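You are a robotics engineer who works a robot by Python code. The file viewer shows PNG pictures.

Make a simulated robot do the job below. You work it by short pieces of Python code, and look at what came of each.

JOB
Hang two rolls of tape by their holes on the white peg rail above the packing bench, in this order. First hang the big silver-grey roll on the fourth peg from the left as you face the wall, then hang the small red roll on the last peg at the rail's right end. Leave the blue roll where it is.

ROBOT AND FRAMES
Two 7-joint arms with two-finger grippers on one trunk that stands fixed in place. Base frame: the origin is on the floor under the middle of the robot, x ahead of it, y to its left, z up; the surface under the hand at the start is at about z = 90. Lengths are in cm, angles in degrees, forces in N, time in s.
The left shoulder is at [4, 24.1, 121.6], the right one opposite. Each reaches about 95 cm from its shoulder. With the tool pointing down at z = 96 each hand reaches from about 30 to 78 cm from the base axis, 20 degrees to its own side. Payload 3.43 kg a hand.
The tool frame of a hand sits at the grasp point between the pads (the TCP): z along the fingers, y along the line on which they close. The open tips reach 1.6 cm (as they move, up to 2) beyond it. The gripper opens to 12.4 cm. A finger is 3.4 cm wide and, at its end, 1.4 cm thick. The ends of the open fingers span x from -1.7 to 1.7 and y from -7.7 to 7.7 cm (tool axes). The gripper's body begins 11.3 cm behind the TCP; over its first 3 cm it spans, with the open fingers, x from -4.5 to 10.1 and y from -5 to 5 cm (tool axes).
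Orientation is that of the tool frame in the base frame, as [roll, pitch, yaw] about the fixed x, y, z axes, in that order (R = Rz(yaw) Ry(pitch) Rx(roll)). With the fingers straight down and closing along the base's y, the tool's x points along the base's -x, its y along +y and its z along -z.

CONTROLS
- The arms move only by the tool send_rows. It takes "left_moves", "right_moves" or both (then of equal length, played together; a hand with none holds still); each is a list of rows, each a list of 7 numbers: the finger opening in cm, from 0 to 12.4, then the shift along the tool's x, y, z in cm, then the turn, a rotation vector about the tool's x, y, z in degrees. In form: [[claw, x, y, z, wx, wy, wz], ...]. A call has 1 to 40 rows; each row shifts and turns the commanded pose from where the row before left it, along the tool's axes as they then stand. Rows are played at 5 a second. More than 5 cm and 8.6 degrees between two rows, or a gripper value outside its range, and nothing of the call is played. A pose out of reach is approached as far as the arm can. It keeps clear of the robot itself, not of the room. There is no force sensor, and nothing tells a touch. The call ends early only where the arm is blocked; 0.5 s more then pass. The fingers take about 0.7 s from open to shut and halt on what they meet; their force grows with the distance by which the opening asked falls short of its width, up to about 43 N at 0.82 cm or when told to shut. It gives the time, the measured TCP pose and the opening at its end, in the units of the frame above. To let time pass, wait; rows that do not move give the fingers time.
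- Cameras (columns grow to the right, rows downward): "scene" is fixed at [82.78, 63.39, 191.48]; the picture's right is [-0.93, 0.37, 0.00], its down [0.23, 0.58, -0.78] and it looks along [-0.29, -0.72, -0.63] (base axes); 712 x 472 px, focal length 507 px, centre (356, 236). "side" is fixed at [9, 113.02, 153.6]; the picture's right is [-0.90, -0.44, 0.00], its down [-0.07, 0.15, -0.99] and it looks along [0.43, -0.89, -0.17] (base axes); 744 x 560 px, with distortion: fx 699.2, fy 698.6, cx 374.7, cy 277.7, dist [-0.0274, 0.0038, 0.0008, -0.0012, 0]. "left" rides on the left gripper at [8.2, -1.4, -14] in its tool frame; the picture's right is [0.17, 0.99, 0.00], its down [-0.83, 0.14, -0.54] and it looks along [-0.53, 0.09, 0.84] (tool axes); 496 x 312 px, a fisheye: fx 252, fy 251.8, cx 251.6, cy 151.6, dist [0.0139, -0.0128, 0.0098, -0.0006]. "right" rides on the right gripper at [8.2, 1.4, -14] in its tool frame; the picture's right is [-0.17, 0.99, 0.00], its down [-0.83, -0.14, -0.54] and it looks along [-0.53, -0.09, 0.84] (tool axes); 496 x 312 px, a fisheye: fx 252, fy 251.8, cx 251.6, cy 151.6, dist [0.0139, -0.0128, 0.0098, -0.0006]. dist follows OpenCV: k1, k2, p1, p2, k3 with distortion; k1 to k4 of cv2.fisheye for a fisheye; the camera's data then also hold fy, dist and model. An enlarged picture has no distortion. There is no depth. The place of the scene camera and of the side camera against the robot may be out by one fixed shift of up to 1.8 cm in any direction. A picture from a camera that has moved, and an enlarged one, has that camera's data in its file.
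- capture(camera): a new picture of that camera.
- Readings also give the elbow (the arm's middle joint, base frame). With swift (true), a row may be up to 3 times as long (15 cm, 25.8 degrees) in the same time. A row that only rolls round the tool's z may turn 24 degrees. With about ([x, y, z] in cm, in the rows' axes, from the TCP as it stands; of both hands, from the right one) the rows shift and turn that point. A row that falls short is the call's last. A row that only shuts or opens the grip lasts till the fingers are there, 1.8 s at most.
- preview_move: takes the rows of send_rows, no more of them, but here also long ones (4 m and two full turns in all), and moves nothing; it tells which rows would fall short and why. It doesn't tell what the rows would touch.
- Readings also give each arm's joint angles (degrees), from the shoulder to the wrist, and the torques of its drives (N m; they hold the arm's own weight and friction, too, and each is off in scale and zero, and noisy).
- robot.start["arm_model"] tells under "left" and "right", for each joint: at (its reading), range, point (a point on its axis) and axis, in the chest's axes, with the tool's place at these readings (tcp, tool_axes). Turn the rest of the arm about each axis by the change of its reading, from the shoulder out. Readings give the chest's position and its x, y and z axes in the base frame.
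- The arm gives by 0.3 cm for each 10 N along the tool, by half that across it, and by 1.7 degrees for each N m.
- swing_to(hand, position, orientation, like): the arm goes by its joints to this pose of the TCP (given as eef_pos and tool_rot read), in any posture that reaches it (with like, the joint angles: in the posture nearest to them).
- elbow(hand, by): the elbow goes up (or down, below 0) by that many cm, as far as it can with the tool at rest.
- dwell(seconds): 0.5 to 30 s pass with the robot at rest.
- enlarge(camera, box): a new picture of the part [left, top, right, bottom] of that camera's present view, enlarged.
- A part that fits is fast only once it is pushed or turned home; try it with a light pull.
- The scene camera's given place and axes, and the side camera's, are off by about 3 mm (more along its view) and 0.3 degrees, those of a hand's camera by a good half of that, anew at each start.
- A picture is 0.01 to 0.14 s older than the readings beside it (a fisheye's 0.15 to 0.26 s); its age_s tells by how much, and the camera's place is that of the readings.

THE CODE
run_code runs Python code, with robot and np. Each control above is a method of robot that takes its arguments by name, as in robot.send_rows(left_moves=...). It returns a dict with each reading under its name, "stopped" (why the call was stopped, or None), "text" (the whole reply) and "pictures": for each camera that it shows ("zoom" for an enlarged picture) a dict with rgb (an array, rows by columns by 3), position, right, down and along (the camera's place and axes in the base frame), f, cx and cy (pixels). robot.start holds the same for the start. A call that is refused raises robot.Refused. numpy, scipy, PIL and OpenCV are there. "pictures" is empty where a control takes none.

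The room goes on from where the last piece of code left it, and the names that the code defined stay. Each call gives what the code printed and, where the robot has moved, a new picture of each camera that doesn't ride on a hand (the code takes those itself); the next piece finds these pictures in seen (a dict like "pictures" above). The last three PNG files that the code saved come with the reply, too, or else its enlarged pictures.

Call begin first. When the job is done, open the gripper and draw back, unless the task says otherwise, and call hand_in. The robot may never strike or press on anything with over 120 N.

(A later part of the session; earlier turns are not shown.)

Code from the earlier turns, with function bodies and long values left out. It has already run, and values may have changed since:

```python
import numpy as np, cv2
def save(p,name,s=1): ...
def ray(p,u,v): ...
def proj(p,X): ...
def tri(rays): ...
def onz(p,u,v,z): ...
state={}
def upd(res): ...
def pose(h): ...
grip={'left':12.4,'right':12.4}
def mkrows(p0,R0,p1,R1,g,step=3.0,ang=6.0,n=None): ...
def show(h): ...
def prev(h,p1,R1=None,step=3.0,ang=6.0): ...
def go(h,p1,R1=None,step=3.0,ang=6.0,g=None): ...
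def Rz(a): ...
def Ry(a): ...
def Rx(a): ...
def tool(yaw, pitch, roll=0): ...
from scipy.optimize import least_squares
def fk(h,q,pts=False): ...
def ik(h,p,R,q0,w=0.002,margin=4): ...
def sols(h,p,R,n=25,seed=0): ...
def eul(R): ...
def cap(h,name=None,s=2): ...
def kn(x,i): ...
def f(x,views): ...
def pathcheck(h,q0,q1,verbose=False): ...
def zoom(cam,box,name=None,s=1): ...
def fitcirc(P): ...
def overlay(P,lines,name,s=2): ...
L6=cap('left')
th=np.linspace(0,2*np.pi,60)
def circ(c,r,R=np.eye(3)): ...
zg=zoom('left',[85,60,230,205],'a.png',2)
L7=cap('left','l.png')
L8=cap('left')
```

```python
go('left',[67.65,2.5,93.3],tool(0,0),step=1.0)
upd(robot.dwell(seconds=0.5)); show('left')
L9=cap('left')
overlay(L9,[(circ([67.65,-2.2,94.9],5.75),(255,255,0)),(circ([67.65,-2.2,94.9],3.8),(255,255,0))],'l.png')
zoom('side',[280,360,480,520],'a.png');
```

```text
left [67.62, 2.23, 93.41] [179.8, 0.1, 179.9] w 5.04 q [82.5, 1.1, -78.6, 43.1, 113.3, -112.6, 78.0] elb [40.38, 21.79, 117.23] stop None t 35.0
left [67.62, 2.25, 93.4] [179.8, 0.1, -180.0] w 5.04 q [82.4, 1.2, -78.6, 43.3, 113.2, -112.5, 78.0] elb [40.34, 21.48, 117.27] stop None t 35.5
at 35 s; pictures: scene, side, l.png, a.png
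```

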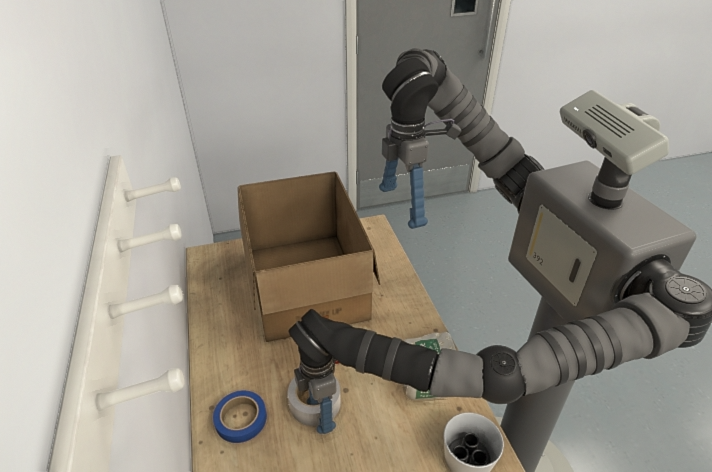

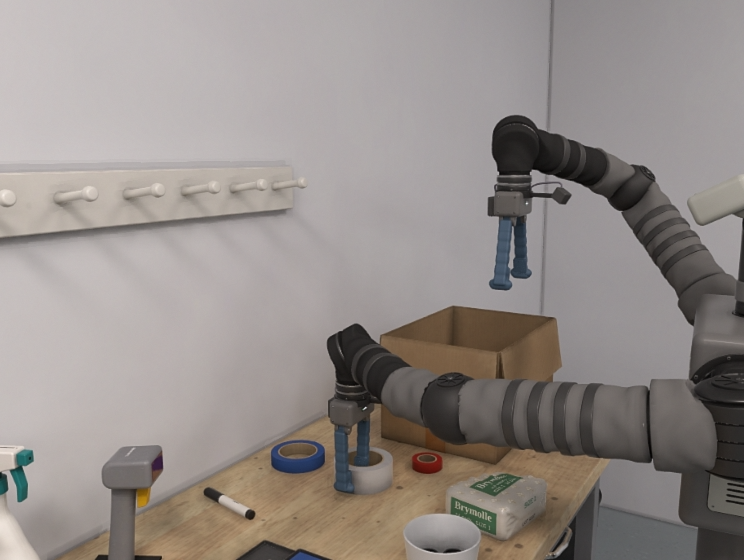

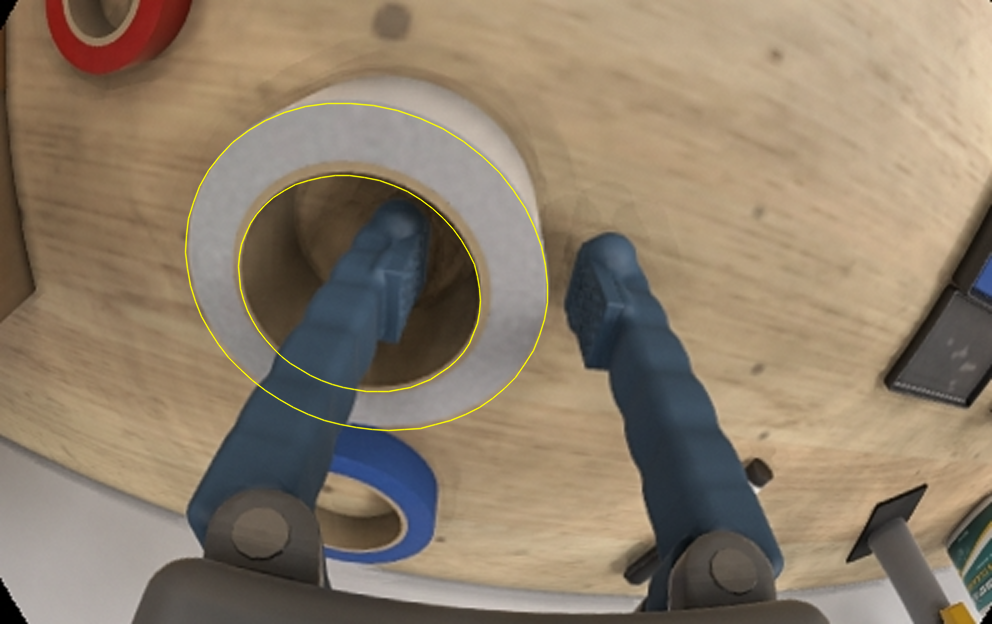

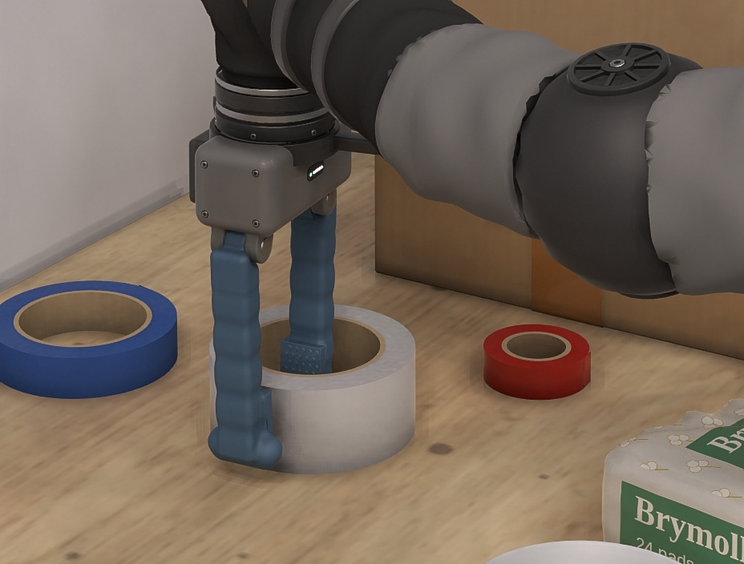

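```python
def setgrip(h,g,n=1):
    grip[h]=g
    res=upd(robot.send_rows(**{h+'_moves':[[g,0,0,0,0,0,0]]*n})); show(h); return res
setgrip('left',3.0)
setgrip('left',0.0,3)
p,R=pose('left')
go('left',p+[0,0,4],R,step=1.0)
upd(robot.dwell(seconds=0.6)); show('left')
L10=cap('left','l.png')
zoom('side',[280,360,480,520],'a.png');
zg=zoom('left',[85,30,300,230],'b.png',2)
```

```text
left [67.62, 2.26, 93.39] [179.8, 0.1, -180.0] w 3.02 q [82.4, 1.2, -78.6, 43.3, 113.2, -112.5, 78.0] elb [40.34, 21.48, 117.27] stop None t 36.2
left [67.6, 2.27, 93.33] [179.9, 0.1, 179.9] w 2.06 q [82.4, 1.2, -78.6, 43.3, 113.2, -112.4, 77.9] elb [40.34, 21.48, 117.27] stop None t 37.4
left [67.54, 2.35, 97.28] [179.8, 0.0, 179.9] w 2.06 q [85.6, 1.3, -77.5, 43.7, 117.2, -117.3, 80.7] elb [40.72, 21.79, 119.57] stop None t 38.7
left [67.54, 2.32, 97.31] [179.8, 0.0, 179.9] w 2.06 q [85.6, 1.3, -77.6, 43.7, 117.2, -117.3, 80.7] elb [40.72, 21.79, 119.57] stop None t 39.3
at 39 s; pictures: scene, side, l.png, a.png, b.png
```

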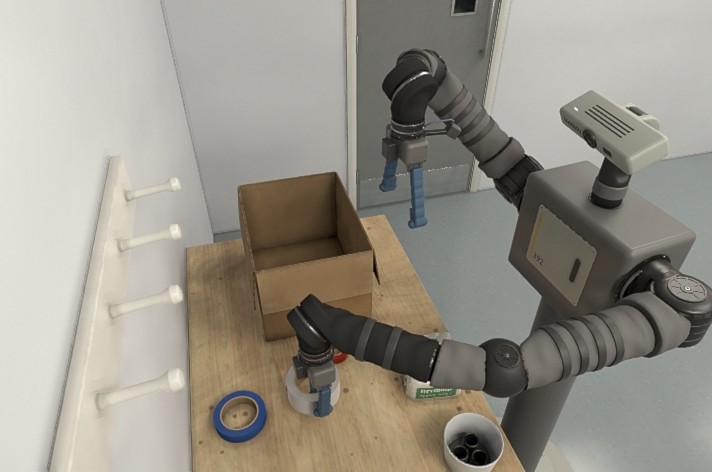

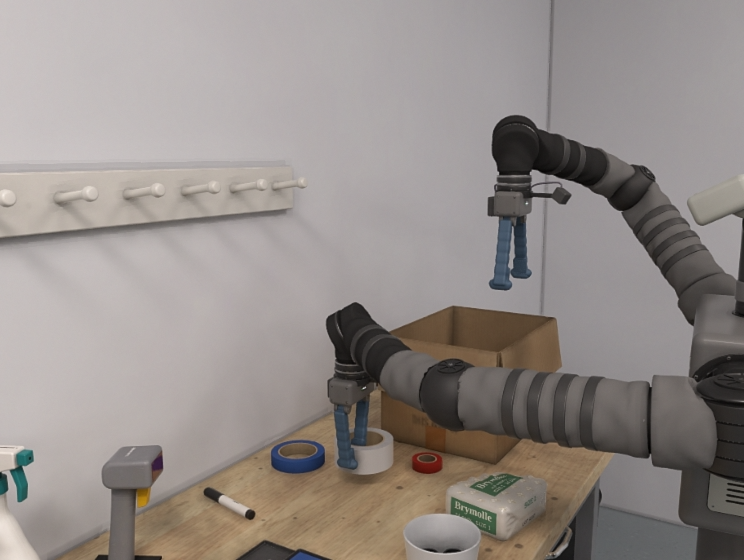

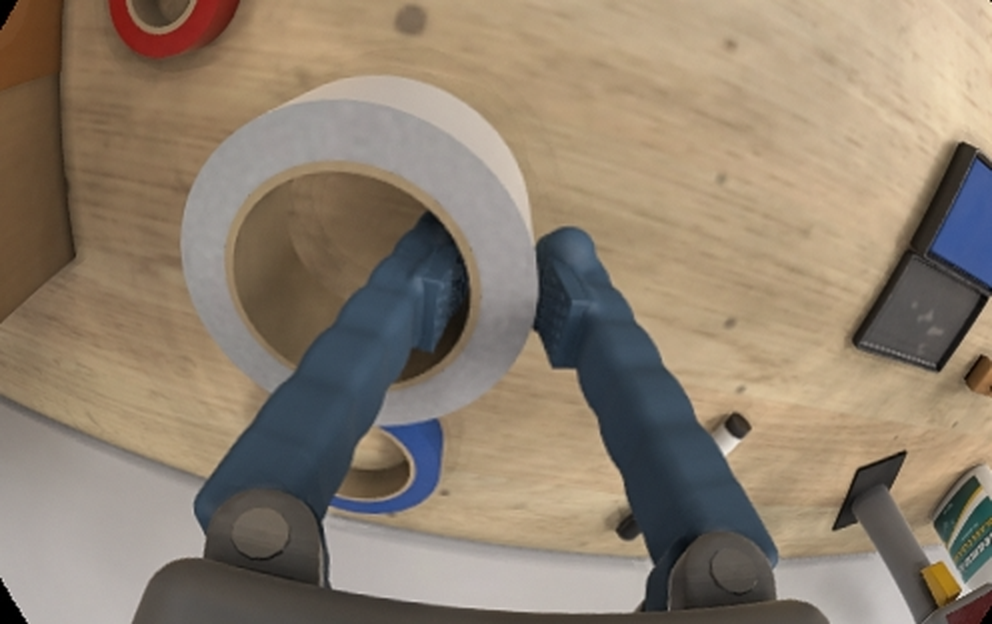

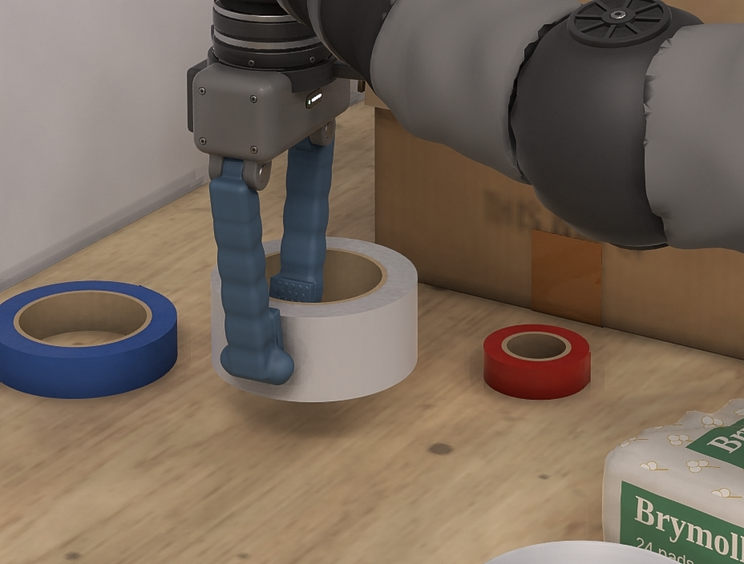

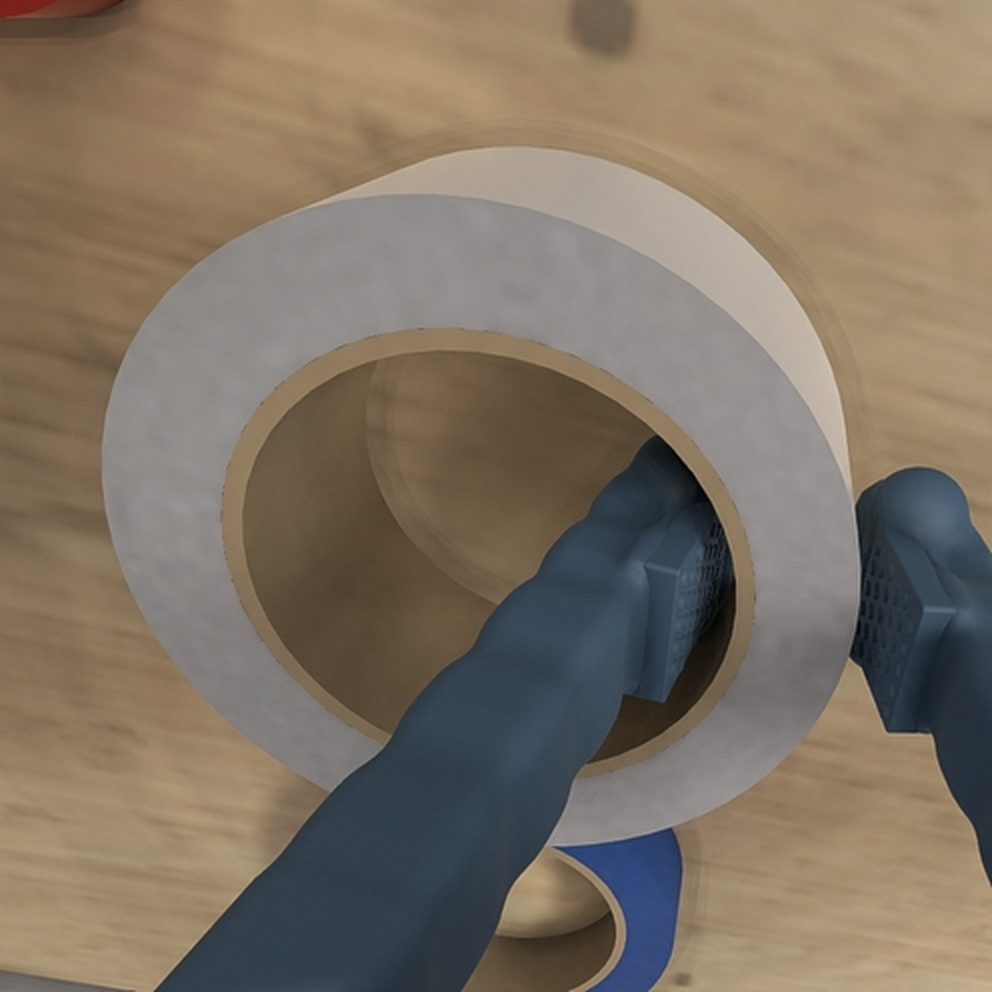

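```python
def fitroll(h,P,sets,c0,s=2):
    # sets: (radius, depth along roll axis from near face, pixel list); returns centre of near face and axis in the tool frame
    p,R=pose(h)
    def f(x):
        n=np.array([x[3],x[4],1.]);n/=np.linalg.norm(n);r=[]
        for rad,dep,px in sets:
            c=x[:3]+dep*n
            for u,v in px:
                o,d=ray(P,u/s,v/s);o=R.T@(o-p);d=R.T@d
                X=o+d*((c-o)@n)/(d@n); r.append(np.linalg.norm(X-c)-rad)
        return r
    sol=least_squares(f,list(c0)+[0,0]);n=np.array([sol.x[3],sol.x[4],1.])
    return sol.x[:3],n/np.linalg.norm(n),sol.fun.round(2)
cg,ng,res_=fitroll('left',zg,[(5.75,0,[(102,470),(420,194),(860,580),(570,845),(700,284),(200,682),(200,266),(760,781)]),
 (3.8,0,[(243,520),(450,350),(736,590),(660,437),(330,706),(660,739)]),(3.8,4.8,[(366,410),(430,556)]),(5.75,4.8,[(520,146),(700,204)])],[0,-4.6,-1.5])
print(cg,ng,res_)
p,R=pose('left')
go('left',[64,8,115],R,step=2.0)
upd(robot.dwell(seconds=0.6)); show('left')
L11=cap('left','l.png')
prev('left',[72,21,144],tool(-6.2,83.5),step=2,ang=4)
```

```text
[-0.09 -4.66 -1.46] [0.01 0.01 1.  ] [ 0.01  0.   -0.02 -0.04  0.08 -0.13 -0.03 -0.02 -0.01  0.01 -0.01 -0.
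  0.2   0.05  0.03 -0.04  0.   -0.02]
left [63.9, 8.1, 114.97] [179.8, 0.0, 179.9] w 2.06 q [102.1, 12.0, -80.3, 56.3, 144.2, -135.9, 96.7] elb [39.51, 28.58, 129.87] stop None t 41.8
left [63.9, 8.08, 114.99] [179.8, 0.0, 179.9] w 2.06 q [102.1, 12.0, -80.3, 56.3, 144.2, -135.9, 96.7] elb [39.51, 28.58, 129.87] stop None t 42.4
every row is in reach
at 42 s; pictures: scene, side, l.png
```

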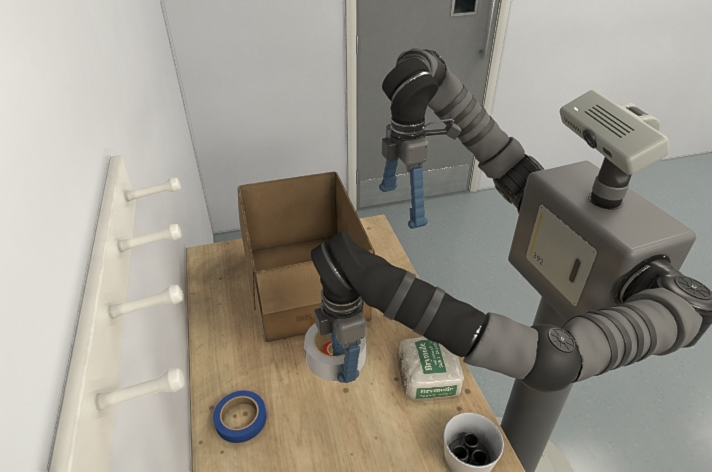

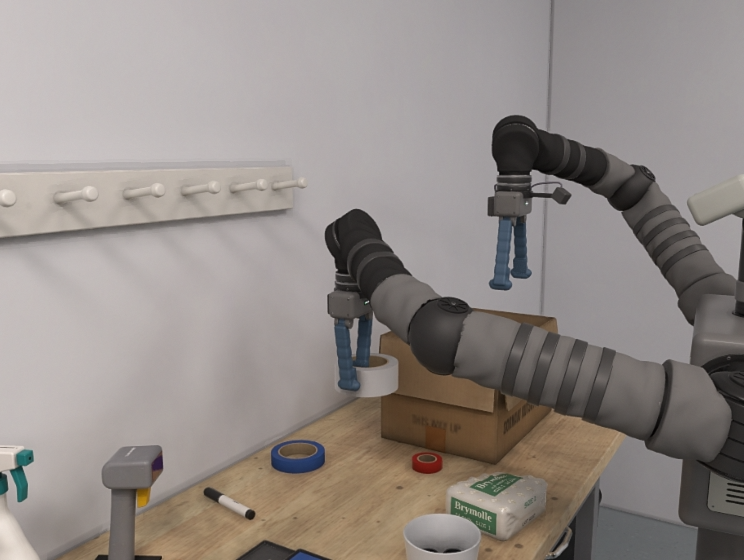

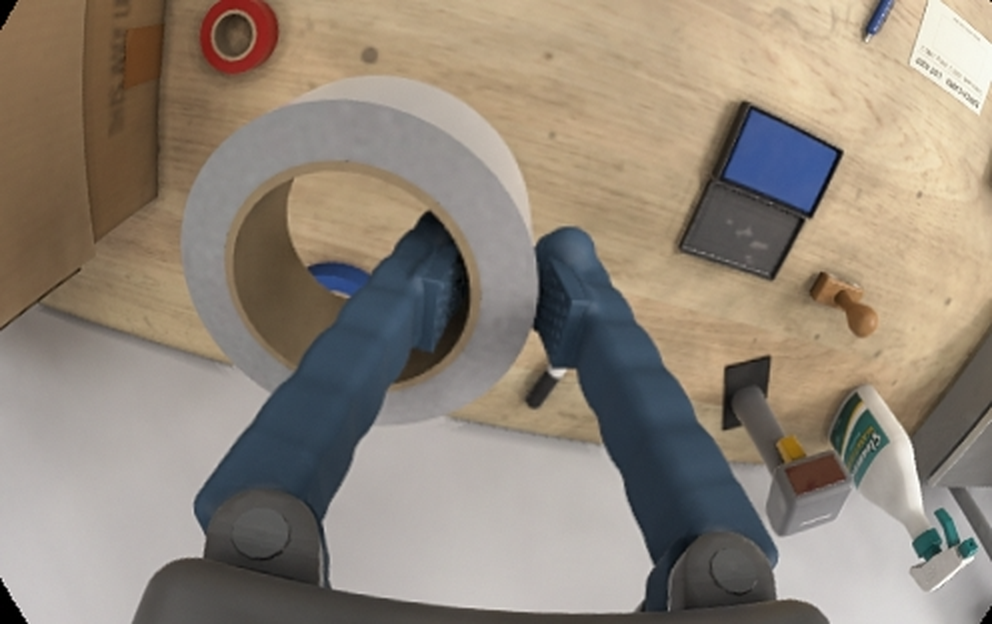

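```python
K4=np.array([87.4,14.8,147.8]); Rh=tool(-6.2,83.5)
def tcp_for(K,loc,R): return np.array(K)-R@np.array(loc,float)
print(tcp_for(K4,[-1.7,-5.1,12],Rh),tcp_for(K4,[-3.1,-4.66,-3.4],Rh))
res=prev('left',tcp_for(K4,[-1.7,-5.1,12],Rh),Rh,step=2,ang=4)
if 'every row' in res['text']:
    go('left',tcp_for(K4,[-1.7,-5.1,12],Rh),Rh,step=2,ang=4)
    upd(robot.dwell(seconds=0.7)); show('left')
    L12=cap('left')
    overlay(L12,[(circ(K4,1.13,Rh),(255,0,0))],'l.png')
    prev('left',tcp_for(K4,[-3.1,-4.66,-3.4],Rh),Rh,step=2,ang=4)
```

```text
[ 75.91  21.18 147.47] [ 90.91  19.11 144.34]
every row is in reach
left [76.21, 21.26, 147.44] [-176.8, 83.4, 176.8] w 2.06 q [97.5, 33.3, -52.0, 84.9, 60.9, -78.1, 59.9] elb [35.5, 42.36, 127.5] stop None t 47.2
left [76.17, 21.22, 147.39] [-177.0, 83.4, 176.7] w 2.06 q [97.4, 33.4, -52.0, 85.0, 60.9, -78.2, 60.0] elb [35.5, 42.36, 127.5] stop None t 47.9
every row is in reach
at 48 s; pictures: scene, side, l.png
```

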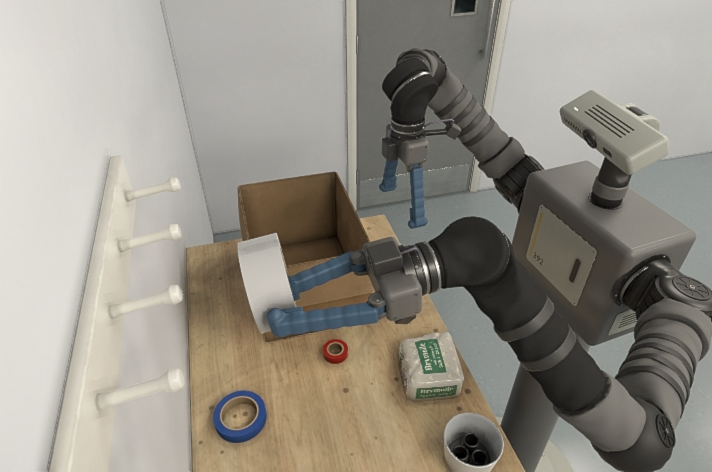

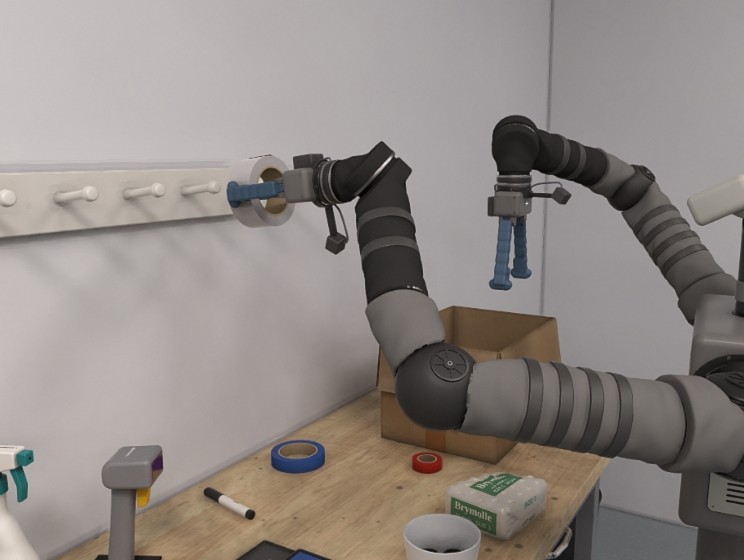

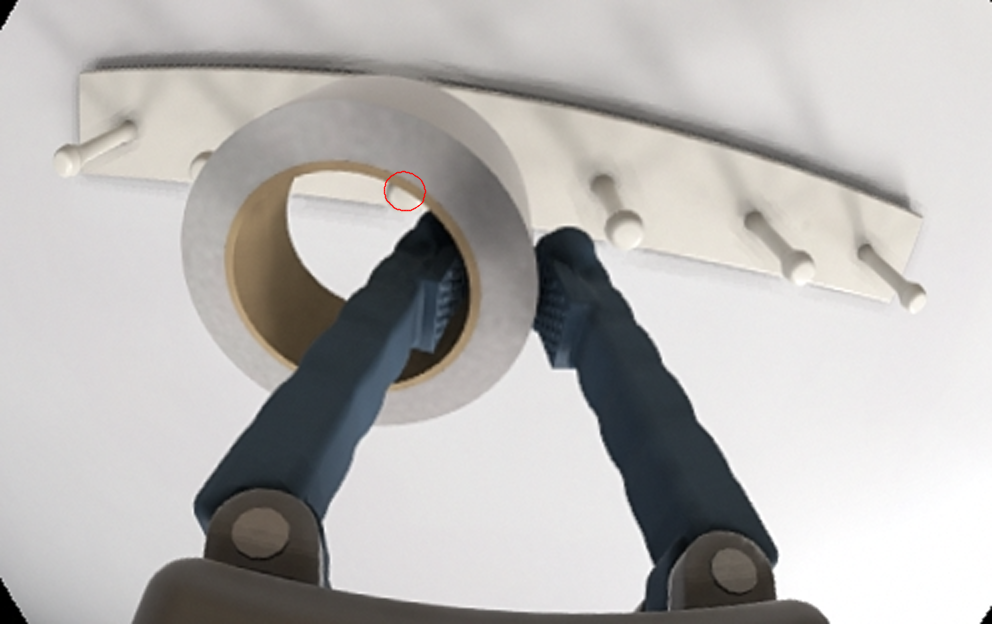

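```python
def loc(h,X):
    p,R=pose(h); return R.T@(np.array(X)-p)
go('left',tcp_for(K4,[-1.7,-5.1,5.3],Rh),Rh,step=1.2)
upd(robot.dwell(seconds=0.6)); show('left'); print(loc('left',K4))
L13=cap('left')
overlay(L13,[(circ(K4,1.13,Rh),(255,0,0))],'l.png')
zk=zoom('left',[130,60,250,180]); overlay(zk,[(circ(K4,1.13,Rh),(255,0,0))],'b.png')
zs=zoom('scene',[80,220,320,400],'a.png')
```

```text
left [82.4, 20.7, 146.73] [178.5, 83.7, 172.3] w 2.06 q [97.9, 26.5, -52.9, 69.9, 55.7, -67.4, 50.8] elb [37.0, 38.01, 128.15] stop None t 49.6
left [82.41, 20.72, 146.74] [178.6, 83.7, 172.4] w 2.06 q [97.9, 26.5, -52.9, 69.8, 55.8, -67.4, 50.8] elb [37.0, 38.01, 128.15] stop None t 50.2
[-1.68 -5.34  5.45]
at 50 s; pictures: scene, side, l.png, b.png, a.png
```

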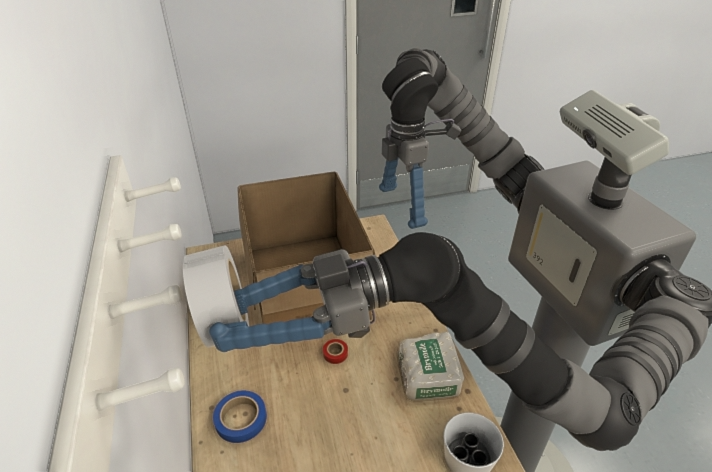

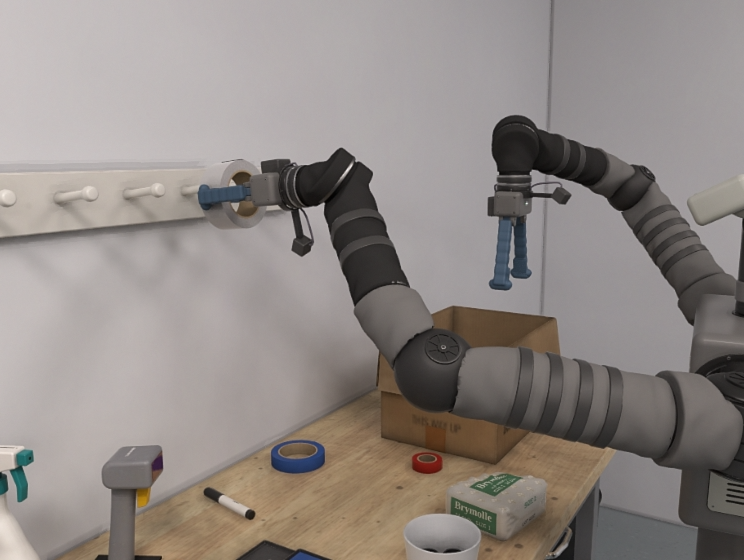

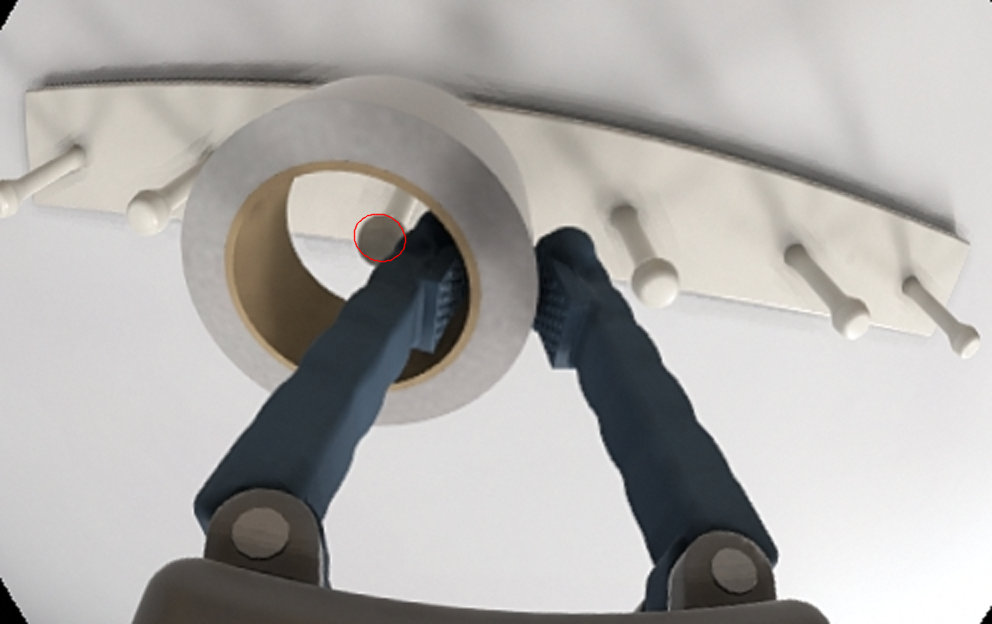

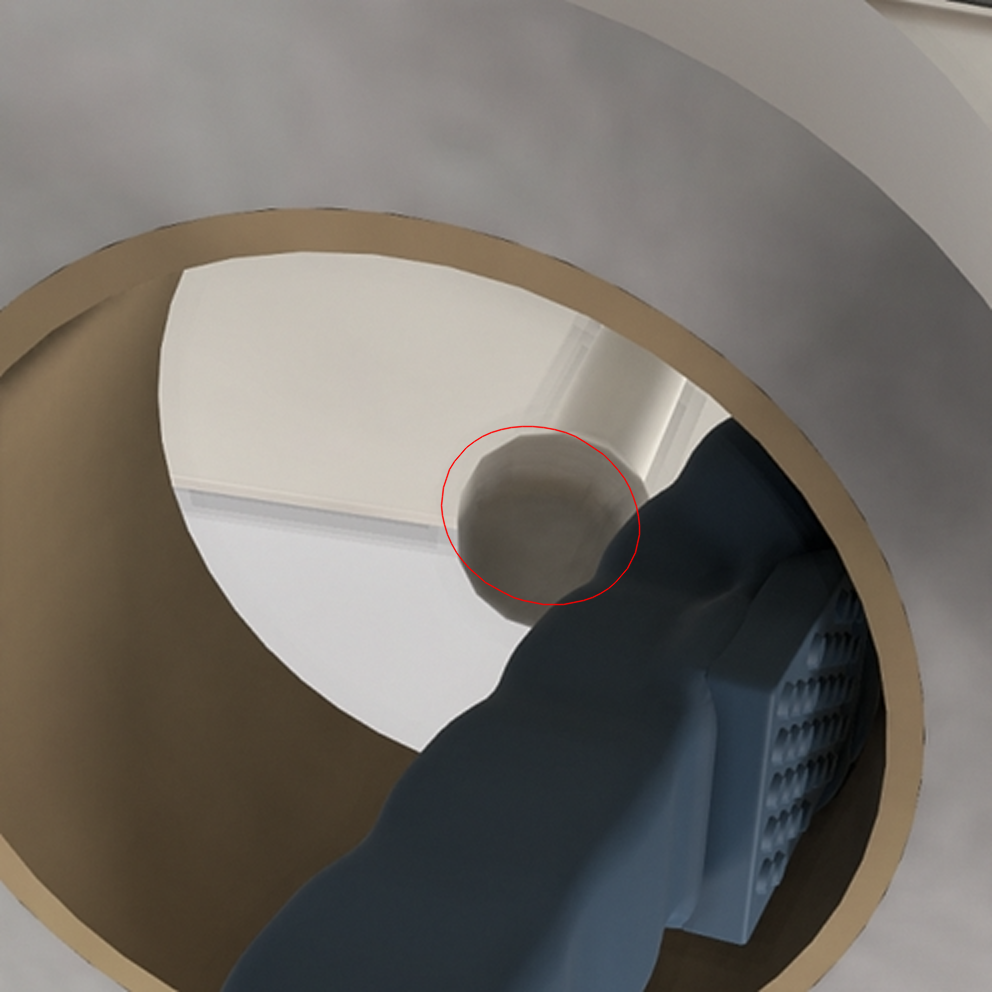

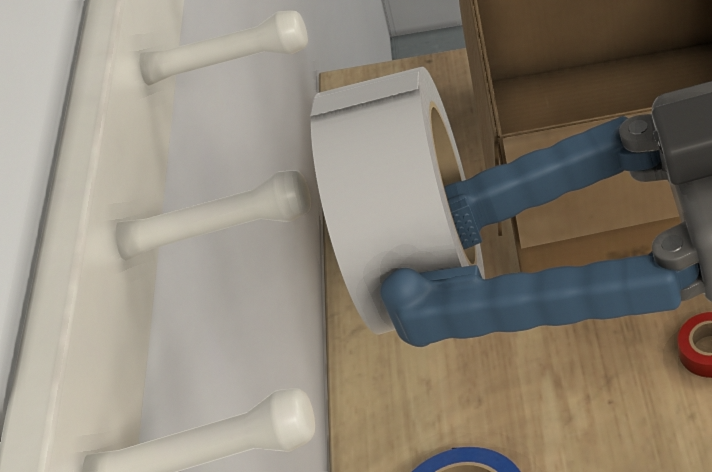

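```python
K4=np.array([87.5,14.9,147.9])
go('left',tcp_for(K4,[-1.7,-5.1,-1.8],Rh),Rh,step=0.8)
upd(robot.dwell(seconds=0.6)); show('left'); print(loc('left',K4))
L14=cap('left')
overlay(L14,[(circ(K4,1.13,Rh),(255,0,0))],'l.png')
zs=zoom('scene',[60,220,300,400],'a.png')
zs2=zoom('side',[130,130,290,250],'b.png')
```

```text
left [89.55, 19.62, 146.2] [-179.3, 83.6, 174.5] w 2.06 q [101.7, 15.4, -53.5, 43.9, 54.4, -52.6, 35.8] elb [38.65, 31.19, 130.74] stop None t 52.8
left [89.55, 19.6, 146.21] [-179.1, 83.6, 174.6] w 2.06 q [101.7, 15.4, -53.5, 43.9, 54.4, -52.6, 35.8] elb [38.62, 31.58, 130.65] stop None t 53.4
[-1.5 -4.9 -1.7]
at 53 s; pictures: scene, side, l.png, a.png, b.png
```

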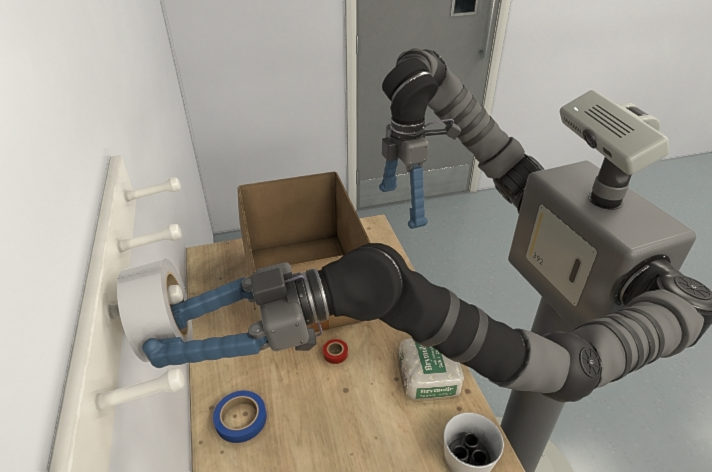

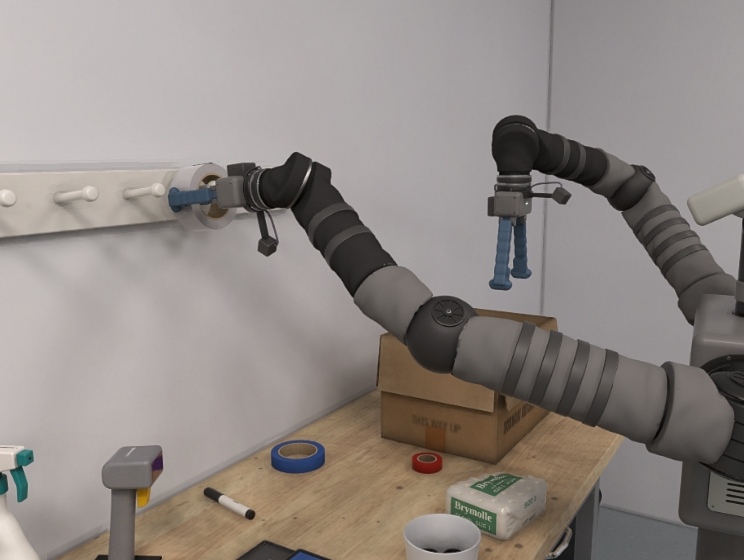

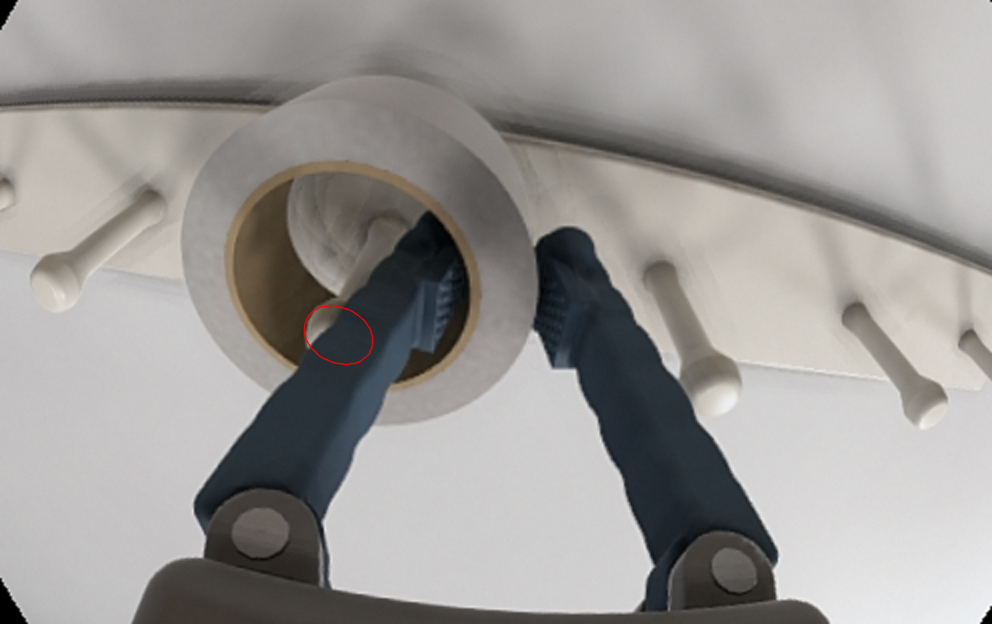

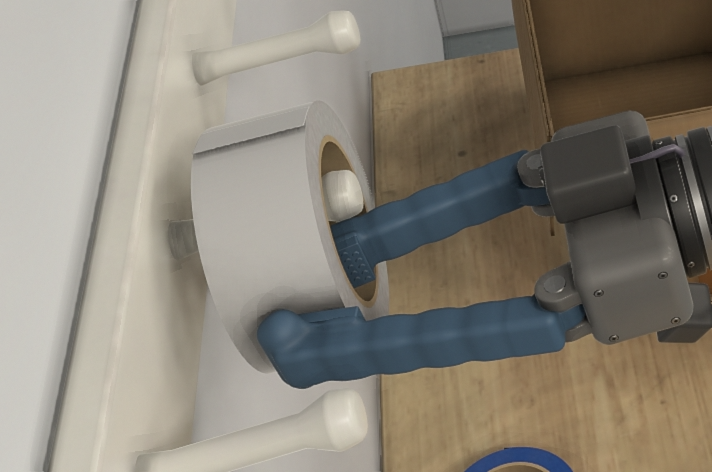

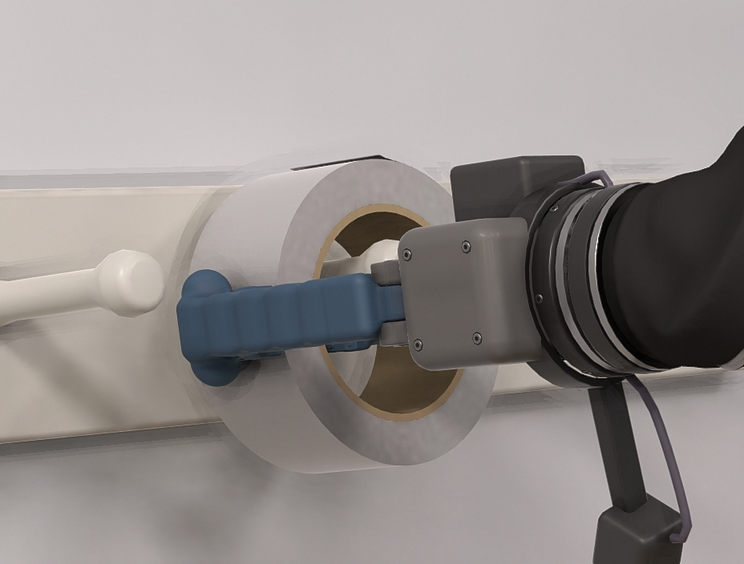

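```python
def rel(h,d,n=None,g=None,step=0.5):
    if g is not None: grip[h]=g
    d=np.array(d,float)
    if n is None: n=int(max(1,np.ceil(np.linalg.norm(d)/step)))
    res=upd(robot.send_rows(**{h+'_moves':[[grip[h]]+[float(x) for x in d/n]+[0,0,0]]*n}))
    if res['stopped']: print('STOPPED',res['text'])
    show(h); return res
rel('left',[0,0,1.4])
print(loc('left',K4), state['left_joint torques'])
rel('left',[1.3,-0.2,0],step=0.3)
upd(robot.dwell(seconds=0.6)); show('left'); print(loc('left',K4), state['left_joint torques'])
L15=cap('left')
overlay(L15,[(circ(K4,1.13,Rh),(255,0,0))],'l.png')
zs=zoom('scene',[60,220,300,400],'a.png')
zs2=zoom('side',[130,130,290,250],'b.png')
```

```text
left [90.9, 19.45, 145.95] [-179.0, 83.6, 174.8] w 2.06 q [103.2, 12.3, -53.4, 36.2, 55.2, -48.5, 30.7] elb [39.0, 29.53, 131.86] stop None t 54.4
[-1.61 -4.89 -3.09] [29.45, -0.46, 5.87, 5.56, -0.42, 1.38, 0.25]
left [90.92, 19.23, 144.55] [-179.1, 83.6, 174.7] w 2.06 q [101.0, 13.9, -53.6, 40.8, 53.3, -49.4, 34.1] elb [39.0, 30.61, 130.43] stop None t 55.9
left [90.93, 19.25, 144.53] [-179.0, 83.6, 174.7] w 2.06 q [101.0, 14.0, -53.6, 40.8, 53.4, -49.4, 34.0] elb [39.0, 30.61, 130.43] stop None t 56.5
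[-3.01 -4.71 -3.29] [28.85, -0.38, 6.45, 5.53, -0.41, 1.26, 0.27]
at 56 s; pictures: scene, side, l.png, a.png, b.png
```

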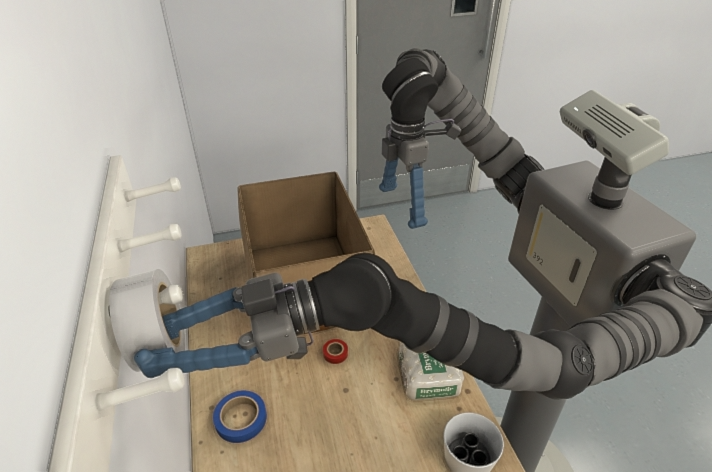

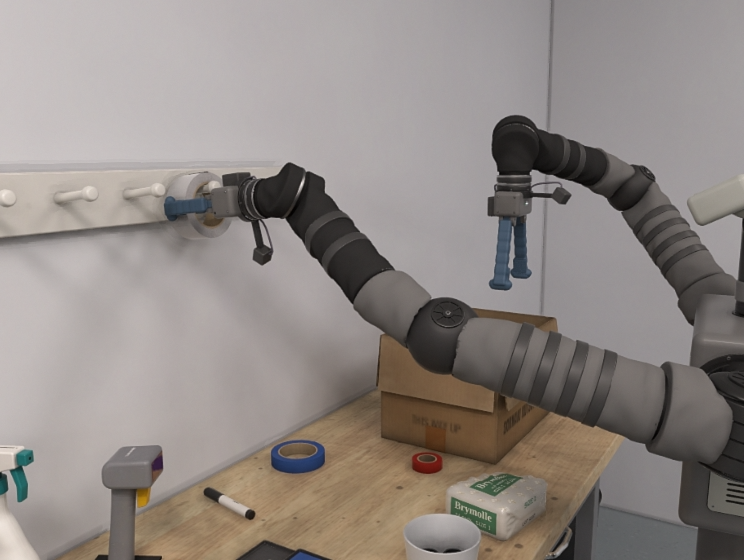

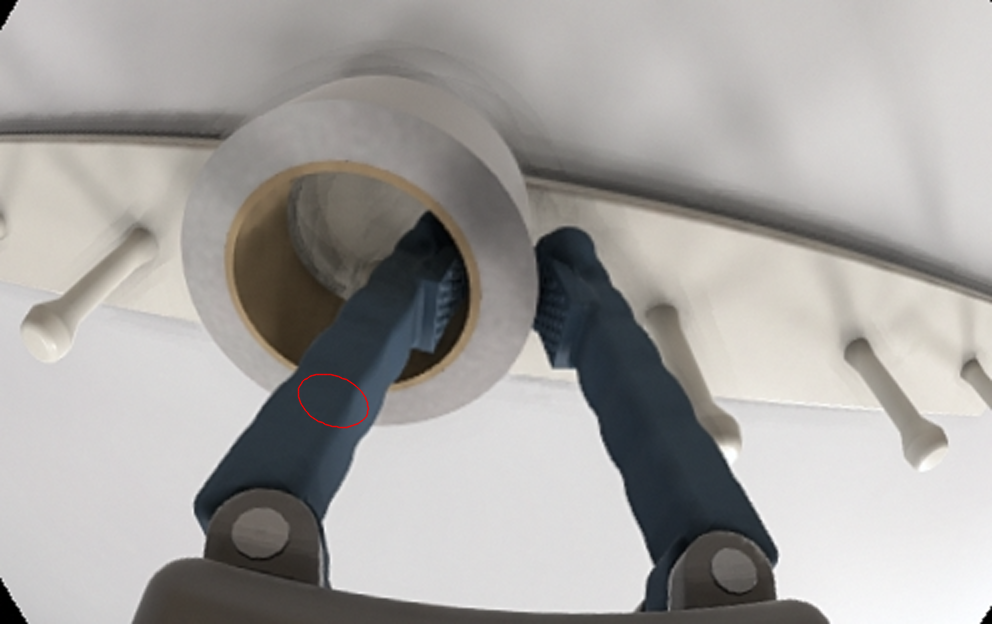

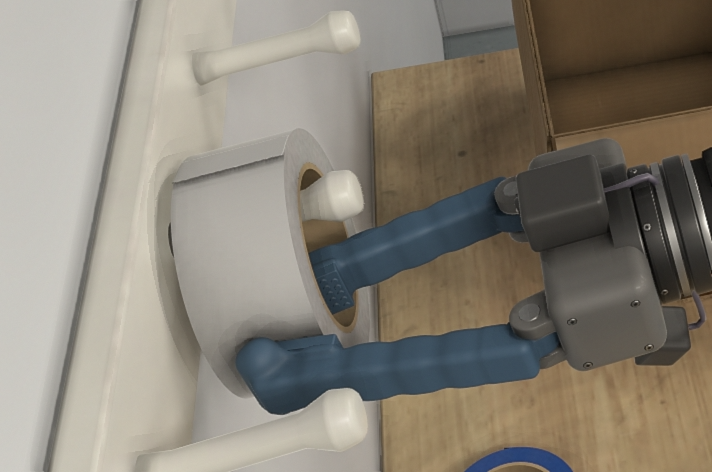

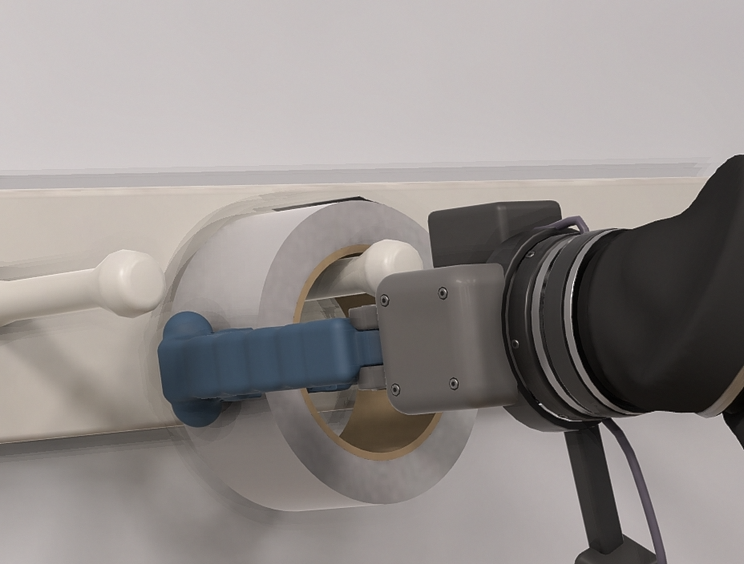

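```python
setgrip('left',2.6,2)
setgrip('left',4.2,2)
upd(robot.dwell(seconds=1.0)); show('left')
L16=cap('left','l.png')
zs=zoom('scene',[60,220,300,400],'a.png')
zs2=zoom('side',[130,130,290,250],'b.png')
```

```text
left [90.92, 19.22, 144.56] [-179.0, 83.6, 174.7] w 2.57 q [101.0, 13.9, -53.6, 40.7, 53.4, -49.4, 34.0] elb [39.0, 30.61, 130.43] stop None t 57.4
left [90.92, 19.23, 144.55] [-179.0, 83.6, 174.8] w 4.16 q [101.0, 13.9, -53.6, 40.7, 53.4, -49.4, 34.0] elb [39.0, 30.61, 130.43] stop None t 58.5
left [90.92, 19.22, 144.55] [-179.0, 83.6, 174.7] w 4.16 q [101.0, 13.9, -53.6, 40.7, 53.4, -49.4, 34.0] elb [39.0, 30.61, 130.43] stop None t 59.5
at 60 s; pictures: scene, side, l.png, a.png, b.png
```

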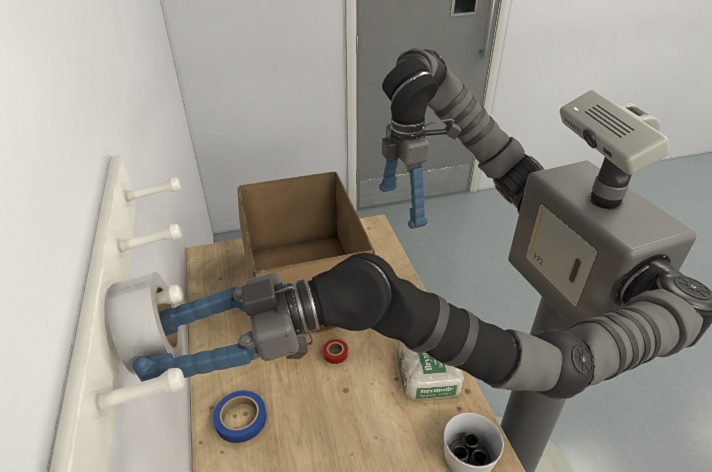

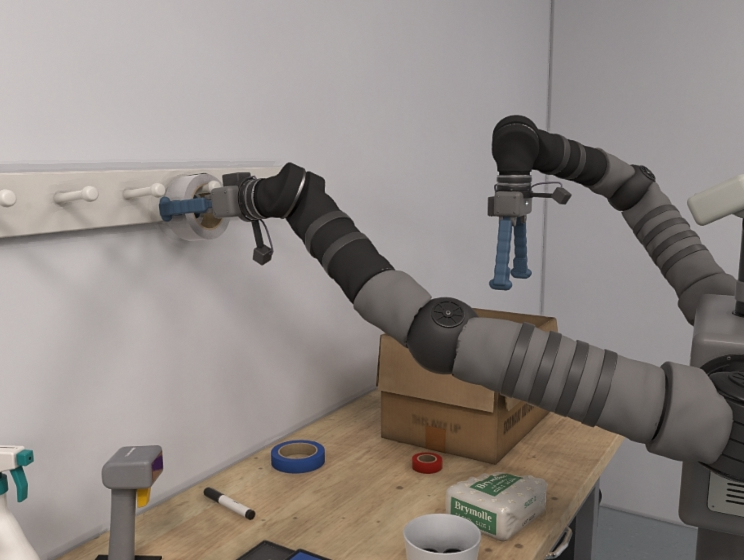

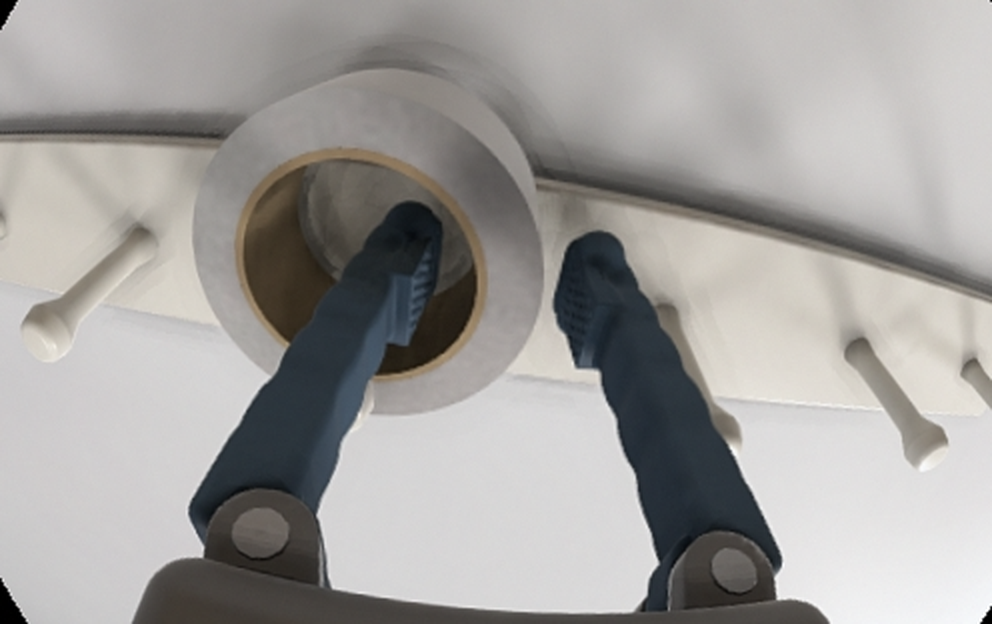

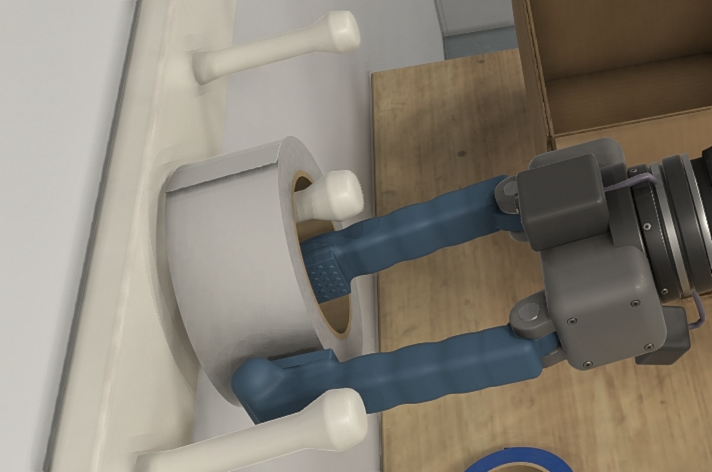

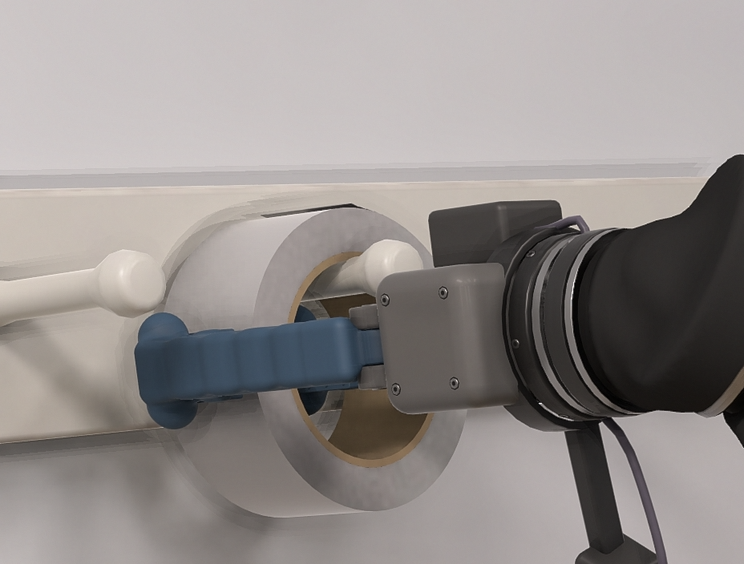

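```python
rel('left',[0.3,0.2,0],n=1)
rel('left',[0,0,-8],step=0.8)
rel('left',[0,0,-8],step=2)
upd(robot.dwell(seconds=1.0)); show('left')
L17=cap('left','l.png')
zs=zoom('scene',[60,220,300,400],'a.png')
zs2=zoom('side',[130,130,290,250],'b.png')
```

```text
left [90.77, 19.69, 144.26] [-178.8, 83.5, 175.0] w 4.16 q [100.5, 14.4, -53.6, 41.5, 53.2, -49.5, 34.3] elb [39.18, 30.67, 130.0] stop None t 60.1
left [83.0, 20.27, 145.25] [-179.1, 83.8, 174.7] w 4.16 q [96.3, 26.5, -52.7, 70.4, 54.3, -66.6, 51.3] elb [37.25, 37.93, 127.03] stop None t 62.6
left [74.97, 21.16, 145.83] [180.0, 83.4, 173.7] w 4.16 q [95.4, 34.8, -51.3, 89.3, 60.3, -79.9, 62.2] elb [34.9, 42.9, 126.51] stop None t 63.9
left [74.96, 21.2, 145.88] [180.0, 83.2, 173.9] w 4.16 q [95.5, 34.8, -51.3, 89.2, 60.4, -80.0, 62.2] elb [34.9, 42.9, 126.51] stop None t 64.9
at 65 s; pictures: scene, side, l.png, a.png, b.png
```

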